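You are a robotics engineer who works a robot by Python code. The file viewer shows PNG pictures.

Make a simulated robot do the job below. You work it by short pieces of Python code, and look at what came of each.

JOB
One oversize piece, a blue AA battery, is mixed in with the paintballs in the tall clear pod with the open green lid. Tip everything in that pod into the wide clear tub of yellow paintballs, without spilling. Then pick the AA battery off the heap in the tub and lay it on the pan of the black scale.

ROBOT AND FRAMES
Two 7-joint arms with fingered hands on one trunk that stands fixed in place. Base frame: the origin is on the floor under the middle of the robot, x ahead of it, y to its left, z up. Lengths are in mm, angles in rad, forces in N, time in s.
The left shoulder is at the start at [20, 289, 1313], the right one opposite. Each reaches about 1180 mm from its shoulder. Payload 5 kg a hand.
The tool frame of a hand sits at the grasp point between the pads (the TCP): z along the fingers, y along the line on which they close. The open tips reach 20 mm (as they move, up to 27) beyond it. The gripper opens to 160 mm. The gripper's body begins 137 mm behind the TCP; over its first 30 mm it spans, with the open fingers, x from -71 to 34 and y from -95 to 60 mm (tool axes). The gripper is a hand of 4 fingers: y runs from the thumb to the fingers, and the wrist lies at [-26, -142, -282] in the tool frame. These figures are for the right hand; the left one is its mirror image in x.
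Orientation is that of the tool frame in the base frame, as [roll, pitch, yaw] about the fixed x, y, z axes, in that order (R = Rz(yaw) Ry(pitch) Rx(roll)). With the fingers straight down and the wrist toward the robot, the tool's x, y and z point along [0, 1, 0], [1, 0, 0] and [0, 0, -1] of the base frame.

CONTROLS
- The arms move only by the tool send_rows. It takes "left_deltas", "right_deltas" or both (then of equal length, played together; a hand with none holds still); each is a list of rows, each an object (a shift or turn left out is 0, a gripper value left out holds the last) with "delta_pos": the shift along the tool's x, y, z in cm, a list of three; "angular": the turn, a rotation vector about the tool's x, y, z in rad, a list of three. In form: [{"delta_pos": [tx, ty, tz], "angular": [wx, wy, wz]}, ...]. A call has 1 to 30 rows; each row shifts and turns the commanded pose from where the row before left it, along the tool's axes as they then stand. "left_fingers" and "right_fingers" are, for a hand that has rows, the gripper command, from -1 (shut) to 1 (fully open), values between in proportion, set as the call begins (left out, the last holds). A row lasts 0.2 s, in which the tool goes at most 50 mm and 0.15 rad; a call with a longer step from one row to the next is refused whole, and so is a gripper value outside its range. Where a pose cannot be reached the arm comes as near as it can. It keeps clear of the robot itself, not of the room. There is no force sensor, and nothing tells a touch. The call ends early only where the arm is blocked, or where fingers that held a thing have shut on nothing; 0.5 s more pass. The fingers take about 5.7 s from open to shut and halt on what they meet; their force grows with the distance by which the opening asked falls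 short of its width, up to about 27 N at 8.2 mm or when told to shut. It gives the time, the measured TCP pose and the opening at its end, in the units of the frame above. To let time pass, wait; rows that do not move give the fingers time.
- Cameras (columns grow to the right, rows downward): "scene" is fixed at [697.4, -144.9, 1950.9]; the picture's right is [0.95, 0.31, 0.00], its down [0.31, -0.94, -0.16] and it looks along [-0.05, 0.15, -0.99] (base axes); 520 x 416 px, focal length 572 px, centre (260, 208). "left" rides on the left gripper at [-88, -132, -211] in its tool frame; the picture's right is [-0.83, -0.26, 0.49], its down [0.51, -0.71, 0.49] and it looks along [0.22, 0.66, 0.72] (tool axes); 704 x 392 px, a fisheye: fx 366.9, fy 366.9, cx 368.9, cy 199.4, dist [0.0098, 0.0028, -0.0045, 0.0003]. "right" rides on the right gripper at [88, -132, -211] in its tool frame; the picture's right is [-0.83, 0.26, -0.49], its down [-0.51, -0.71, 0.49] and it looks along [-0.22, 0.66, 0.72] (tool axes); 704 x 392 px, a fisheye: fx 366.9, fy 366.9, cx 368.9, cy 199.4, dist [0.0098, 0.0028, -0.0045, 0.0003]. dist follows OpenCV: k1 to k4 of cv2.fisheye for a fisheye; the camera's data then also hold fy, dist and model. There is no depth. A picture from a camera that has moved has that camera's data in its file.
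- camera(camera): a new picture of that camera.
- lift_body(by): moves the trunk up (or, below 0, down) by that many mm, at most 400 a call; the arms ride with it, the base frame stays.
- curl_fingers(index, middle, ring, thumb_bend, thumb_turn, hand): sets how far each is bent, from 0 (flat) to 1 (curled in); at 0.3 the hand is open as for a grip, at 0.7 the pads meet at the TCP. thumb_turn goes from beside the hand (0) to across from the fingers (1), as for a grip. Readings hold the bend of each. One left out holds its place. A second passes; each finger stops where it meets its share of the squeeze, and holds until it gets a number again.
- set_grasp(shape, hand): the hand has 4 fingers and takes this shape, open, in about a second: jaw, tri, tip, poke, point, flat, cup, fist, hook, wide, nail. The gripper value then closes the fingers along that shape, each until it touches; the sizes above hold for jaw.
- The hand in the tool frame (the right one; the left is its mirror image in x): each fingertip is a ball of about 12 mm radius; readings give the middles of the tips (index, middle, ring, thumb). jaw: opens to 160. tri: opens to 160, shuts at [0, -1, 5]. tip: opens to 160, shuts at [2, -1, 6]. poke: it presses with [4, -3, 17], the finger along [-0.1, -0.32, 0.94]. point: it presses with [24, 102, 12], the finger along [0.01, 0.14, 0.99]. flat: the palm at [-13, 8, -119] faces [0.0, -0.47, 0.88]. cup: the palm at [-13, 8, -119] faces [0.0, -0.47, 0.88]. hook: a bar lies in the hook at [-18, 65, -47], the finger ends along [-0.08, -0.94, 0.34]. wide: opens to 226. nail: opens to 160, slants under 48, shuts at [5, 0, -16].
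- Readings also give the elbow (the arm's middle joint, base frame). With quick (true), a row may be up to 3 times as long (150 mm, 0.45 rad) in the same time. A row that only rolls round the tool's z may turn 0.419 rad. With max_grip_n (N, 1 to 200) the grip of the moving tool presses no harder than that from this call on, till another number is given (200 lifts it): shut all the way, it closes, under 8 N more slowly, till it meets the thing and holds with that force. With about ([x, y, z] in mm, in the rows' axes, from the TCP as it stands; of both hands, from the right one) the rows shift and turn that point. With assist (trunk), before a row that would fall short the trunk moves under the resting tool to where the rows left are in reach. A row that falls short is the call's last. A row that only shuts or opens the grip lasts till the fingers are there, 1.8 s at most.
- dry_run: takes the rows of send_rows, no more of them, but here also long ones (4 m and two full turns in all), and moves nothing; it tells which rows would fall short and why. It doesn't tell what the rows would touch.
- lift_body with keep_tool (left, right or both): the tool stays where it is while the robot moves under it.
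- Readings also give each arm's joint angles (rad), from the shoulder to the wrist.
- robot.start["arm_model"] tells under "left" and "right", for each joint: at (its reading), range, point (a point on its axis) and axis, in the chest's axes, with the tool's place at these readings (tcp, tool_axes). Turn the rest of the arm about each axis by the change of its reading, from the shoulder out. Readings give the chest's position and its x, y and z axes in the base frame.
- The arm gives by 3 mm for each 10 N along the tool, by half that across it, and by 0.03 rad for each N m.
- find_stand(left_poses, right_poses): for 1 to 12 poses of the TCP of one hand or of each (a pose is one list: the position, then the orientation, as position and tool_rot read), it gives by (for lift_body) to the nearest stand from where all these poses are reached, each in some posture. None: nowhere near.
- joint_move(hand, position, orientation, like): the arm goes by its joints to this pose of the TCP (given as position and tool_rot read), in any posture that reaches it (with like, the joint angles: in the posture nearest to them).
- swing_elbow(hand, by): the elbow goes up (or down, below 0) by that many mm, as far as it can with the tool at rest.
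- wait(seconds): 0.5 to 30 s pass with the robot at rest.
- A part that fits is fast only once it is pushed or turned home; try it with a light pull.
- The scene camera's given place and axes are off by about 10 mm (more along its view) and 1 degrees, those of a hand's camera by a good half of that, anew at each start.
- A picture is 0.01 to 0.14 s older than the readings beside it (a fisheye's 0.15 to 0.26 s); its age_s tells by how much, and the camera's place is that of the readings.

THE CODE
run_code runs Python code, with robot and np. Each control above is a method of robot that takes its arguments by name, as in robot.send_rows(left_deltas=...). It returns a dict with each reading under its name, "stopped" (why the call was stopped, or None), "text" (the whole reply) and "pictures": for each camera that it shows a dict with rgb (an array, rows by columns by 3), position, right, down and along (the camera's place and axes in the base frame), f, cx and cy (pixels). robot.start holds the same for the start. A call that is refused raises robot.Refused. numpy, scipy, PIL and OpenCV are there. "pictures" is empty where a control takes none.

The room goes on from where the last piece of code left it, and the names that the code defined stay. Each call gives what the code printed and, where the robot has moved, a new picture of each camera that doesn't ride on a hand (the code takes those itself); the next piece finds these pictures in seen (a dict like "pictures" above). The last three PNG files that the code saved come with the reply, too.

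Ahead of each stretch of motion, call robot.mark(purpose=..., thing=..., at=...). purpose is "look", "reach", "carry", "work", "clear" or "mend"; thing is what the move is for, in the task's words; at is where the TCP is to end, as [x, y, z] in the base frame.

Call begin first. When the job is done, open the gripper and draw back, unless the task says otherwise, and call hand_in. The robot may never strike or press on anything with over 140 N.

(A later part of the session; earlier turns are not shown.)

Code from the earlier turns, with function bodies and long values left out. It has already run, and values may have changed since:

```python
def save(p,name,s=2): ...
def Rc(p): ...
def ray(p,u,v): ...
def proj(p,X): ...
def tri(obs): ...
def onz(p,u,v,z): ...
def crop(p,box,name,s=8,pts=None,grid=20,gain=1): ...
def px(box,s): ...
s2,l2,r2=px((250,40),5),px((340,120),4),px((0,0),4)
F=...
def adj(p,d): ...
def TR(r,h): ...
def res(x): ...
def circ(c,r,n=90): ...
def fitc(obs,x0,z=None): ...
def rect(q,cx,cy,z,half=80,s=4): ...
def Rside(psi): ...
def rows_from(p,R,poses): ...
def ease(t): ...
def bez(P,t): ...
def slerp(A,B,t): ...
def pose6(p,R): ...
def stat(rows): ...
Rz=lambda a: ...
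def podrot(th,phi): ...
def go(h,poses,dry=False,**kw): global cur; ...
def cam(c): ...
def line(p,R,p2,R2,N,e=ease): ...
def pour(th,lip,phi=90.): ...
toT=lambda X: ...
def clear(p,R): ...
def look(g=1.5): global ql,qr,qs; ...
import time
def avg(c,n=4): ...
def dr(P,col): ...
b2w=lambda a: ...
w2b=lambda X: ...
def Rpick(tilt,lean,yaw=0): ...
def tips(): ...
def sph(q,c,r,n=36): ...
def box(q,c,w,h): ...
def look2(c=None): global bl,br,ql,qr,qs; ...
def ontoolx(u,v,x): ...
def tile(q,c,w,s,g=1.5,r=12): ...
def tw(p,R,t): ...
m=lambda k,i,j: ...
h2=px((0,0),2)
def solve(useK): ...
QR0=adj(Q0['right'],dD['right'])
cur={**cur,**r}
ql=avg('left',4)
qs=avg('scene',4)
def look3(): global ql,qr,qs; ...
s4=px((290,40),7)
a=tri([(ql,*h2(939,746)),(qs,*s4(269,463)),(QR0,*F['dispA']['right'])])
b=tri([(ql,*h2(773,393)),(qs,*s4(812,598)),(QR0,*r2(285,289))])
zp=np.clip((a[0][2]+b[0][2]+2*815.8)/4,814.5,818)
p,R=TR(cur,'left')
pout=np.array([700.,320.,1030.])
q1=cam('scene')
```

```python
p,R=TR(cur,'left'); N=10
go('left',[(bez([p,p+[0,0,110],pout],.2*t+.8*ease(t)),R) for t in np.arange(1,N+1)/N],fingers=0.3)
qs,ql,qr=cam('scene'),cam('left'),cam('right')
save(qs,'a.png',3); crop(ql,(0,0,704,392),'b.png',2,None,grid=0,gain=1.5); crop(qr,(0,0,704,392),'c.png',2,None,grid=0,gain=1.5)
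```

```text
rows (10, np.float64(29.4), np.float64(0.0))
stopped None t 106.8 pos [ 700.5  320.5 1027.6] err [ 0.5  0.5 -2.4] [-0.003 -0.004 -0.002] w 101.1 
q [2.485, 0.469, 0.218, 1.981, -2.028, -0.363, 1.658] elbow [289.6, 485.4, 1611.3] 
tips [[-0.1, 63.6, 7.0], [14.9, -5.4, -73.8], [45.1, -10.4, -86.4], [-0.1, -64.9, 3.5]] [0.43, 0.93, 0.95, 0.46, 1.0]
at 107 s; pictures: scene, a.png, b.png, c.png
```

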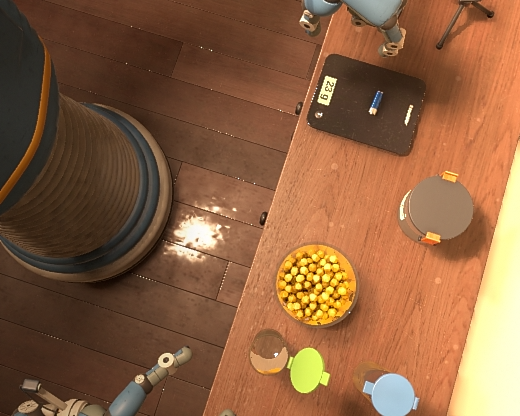

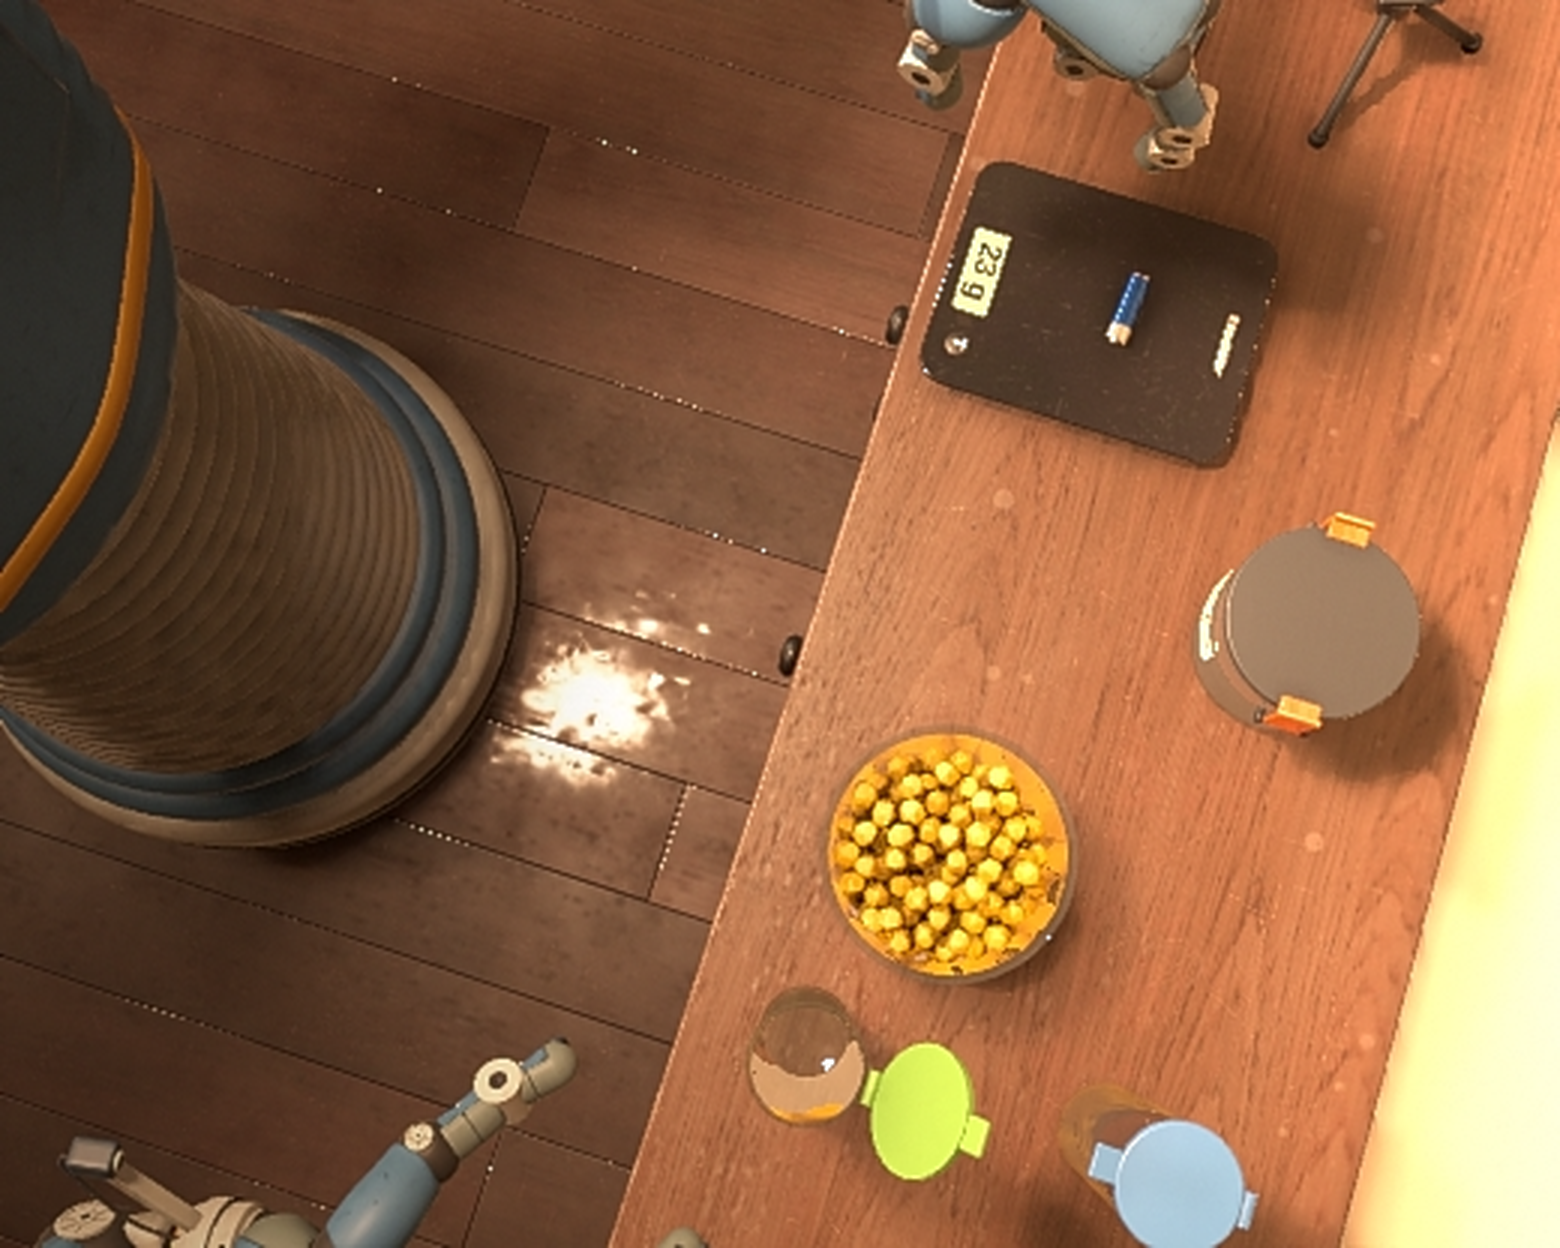

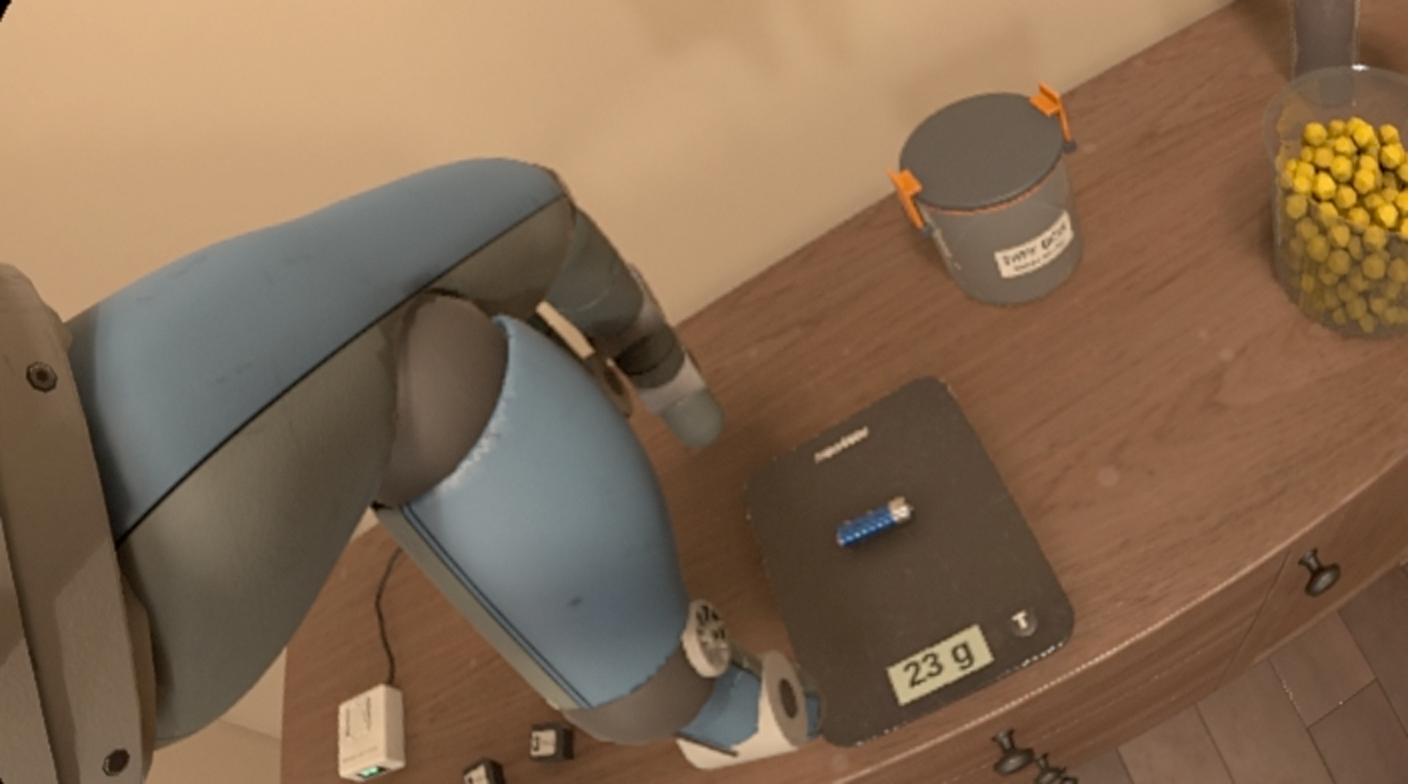

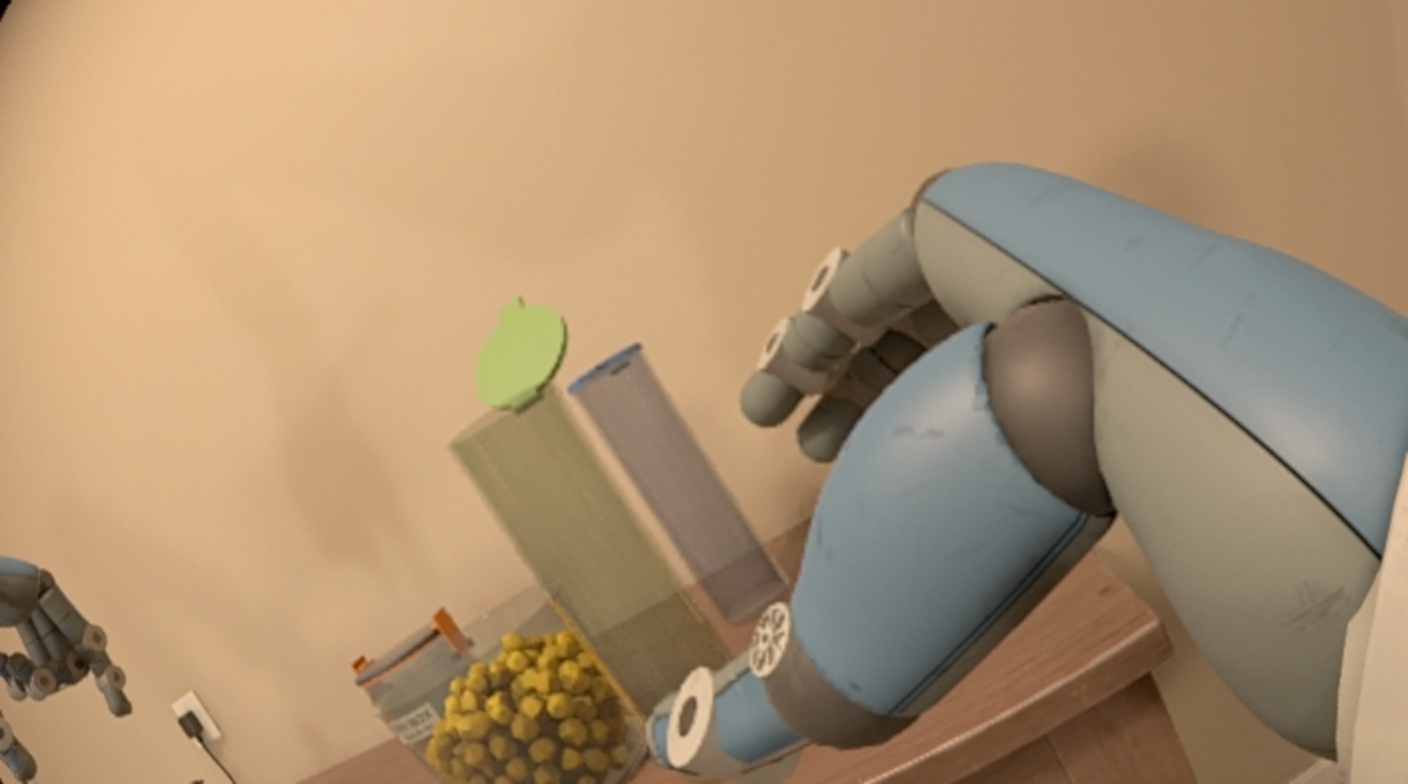

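Request:
hand_in()

```text
Handed in.
```

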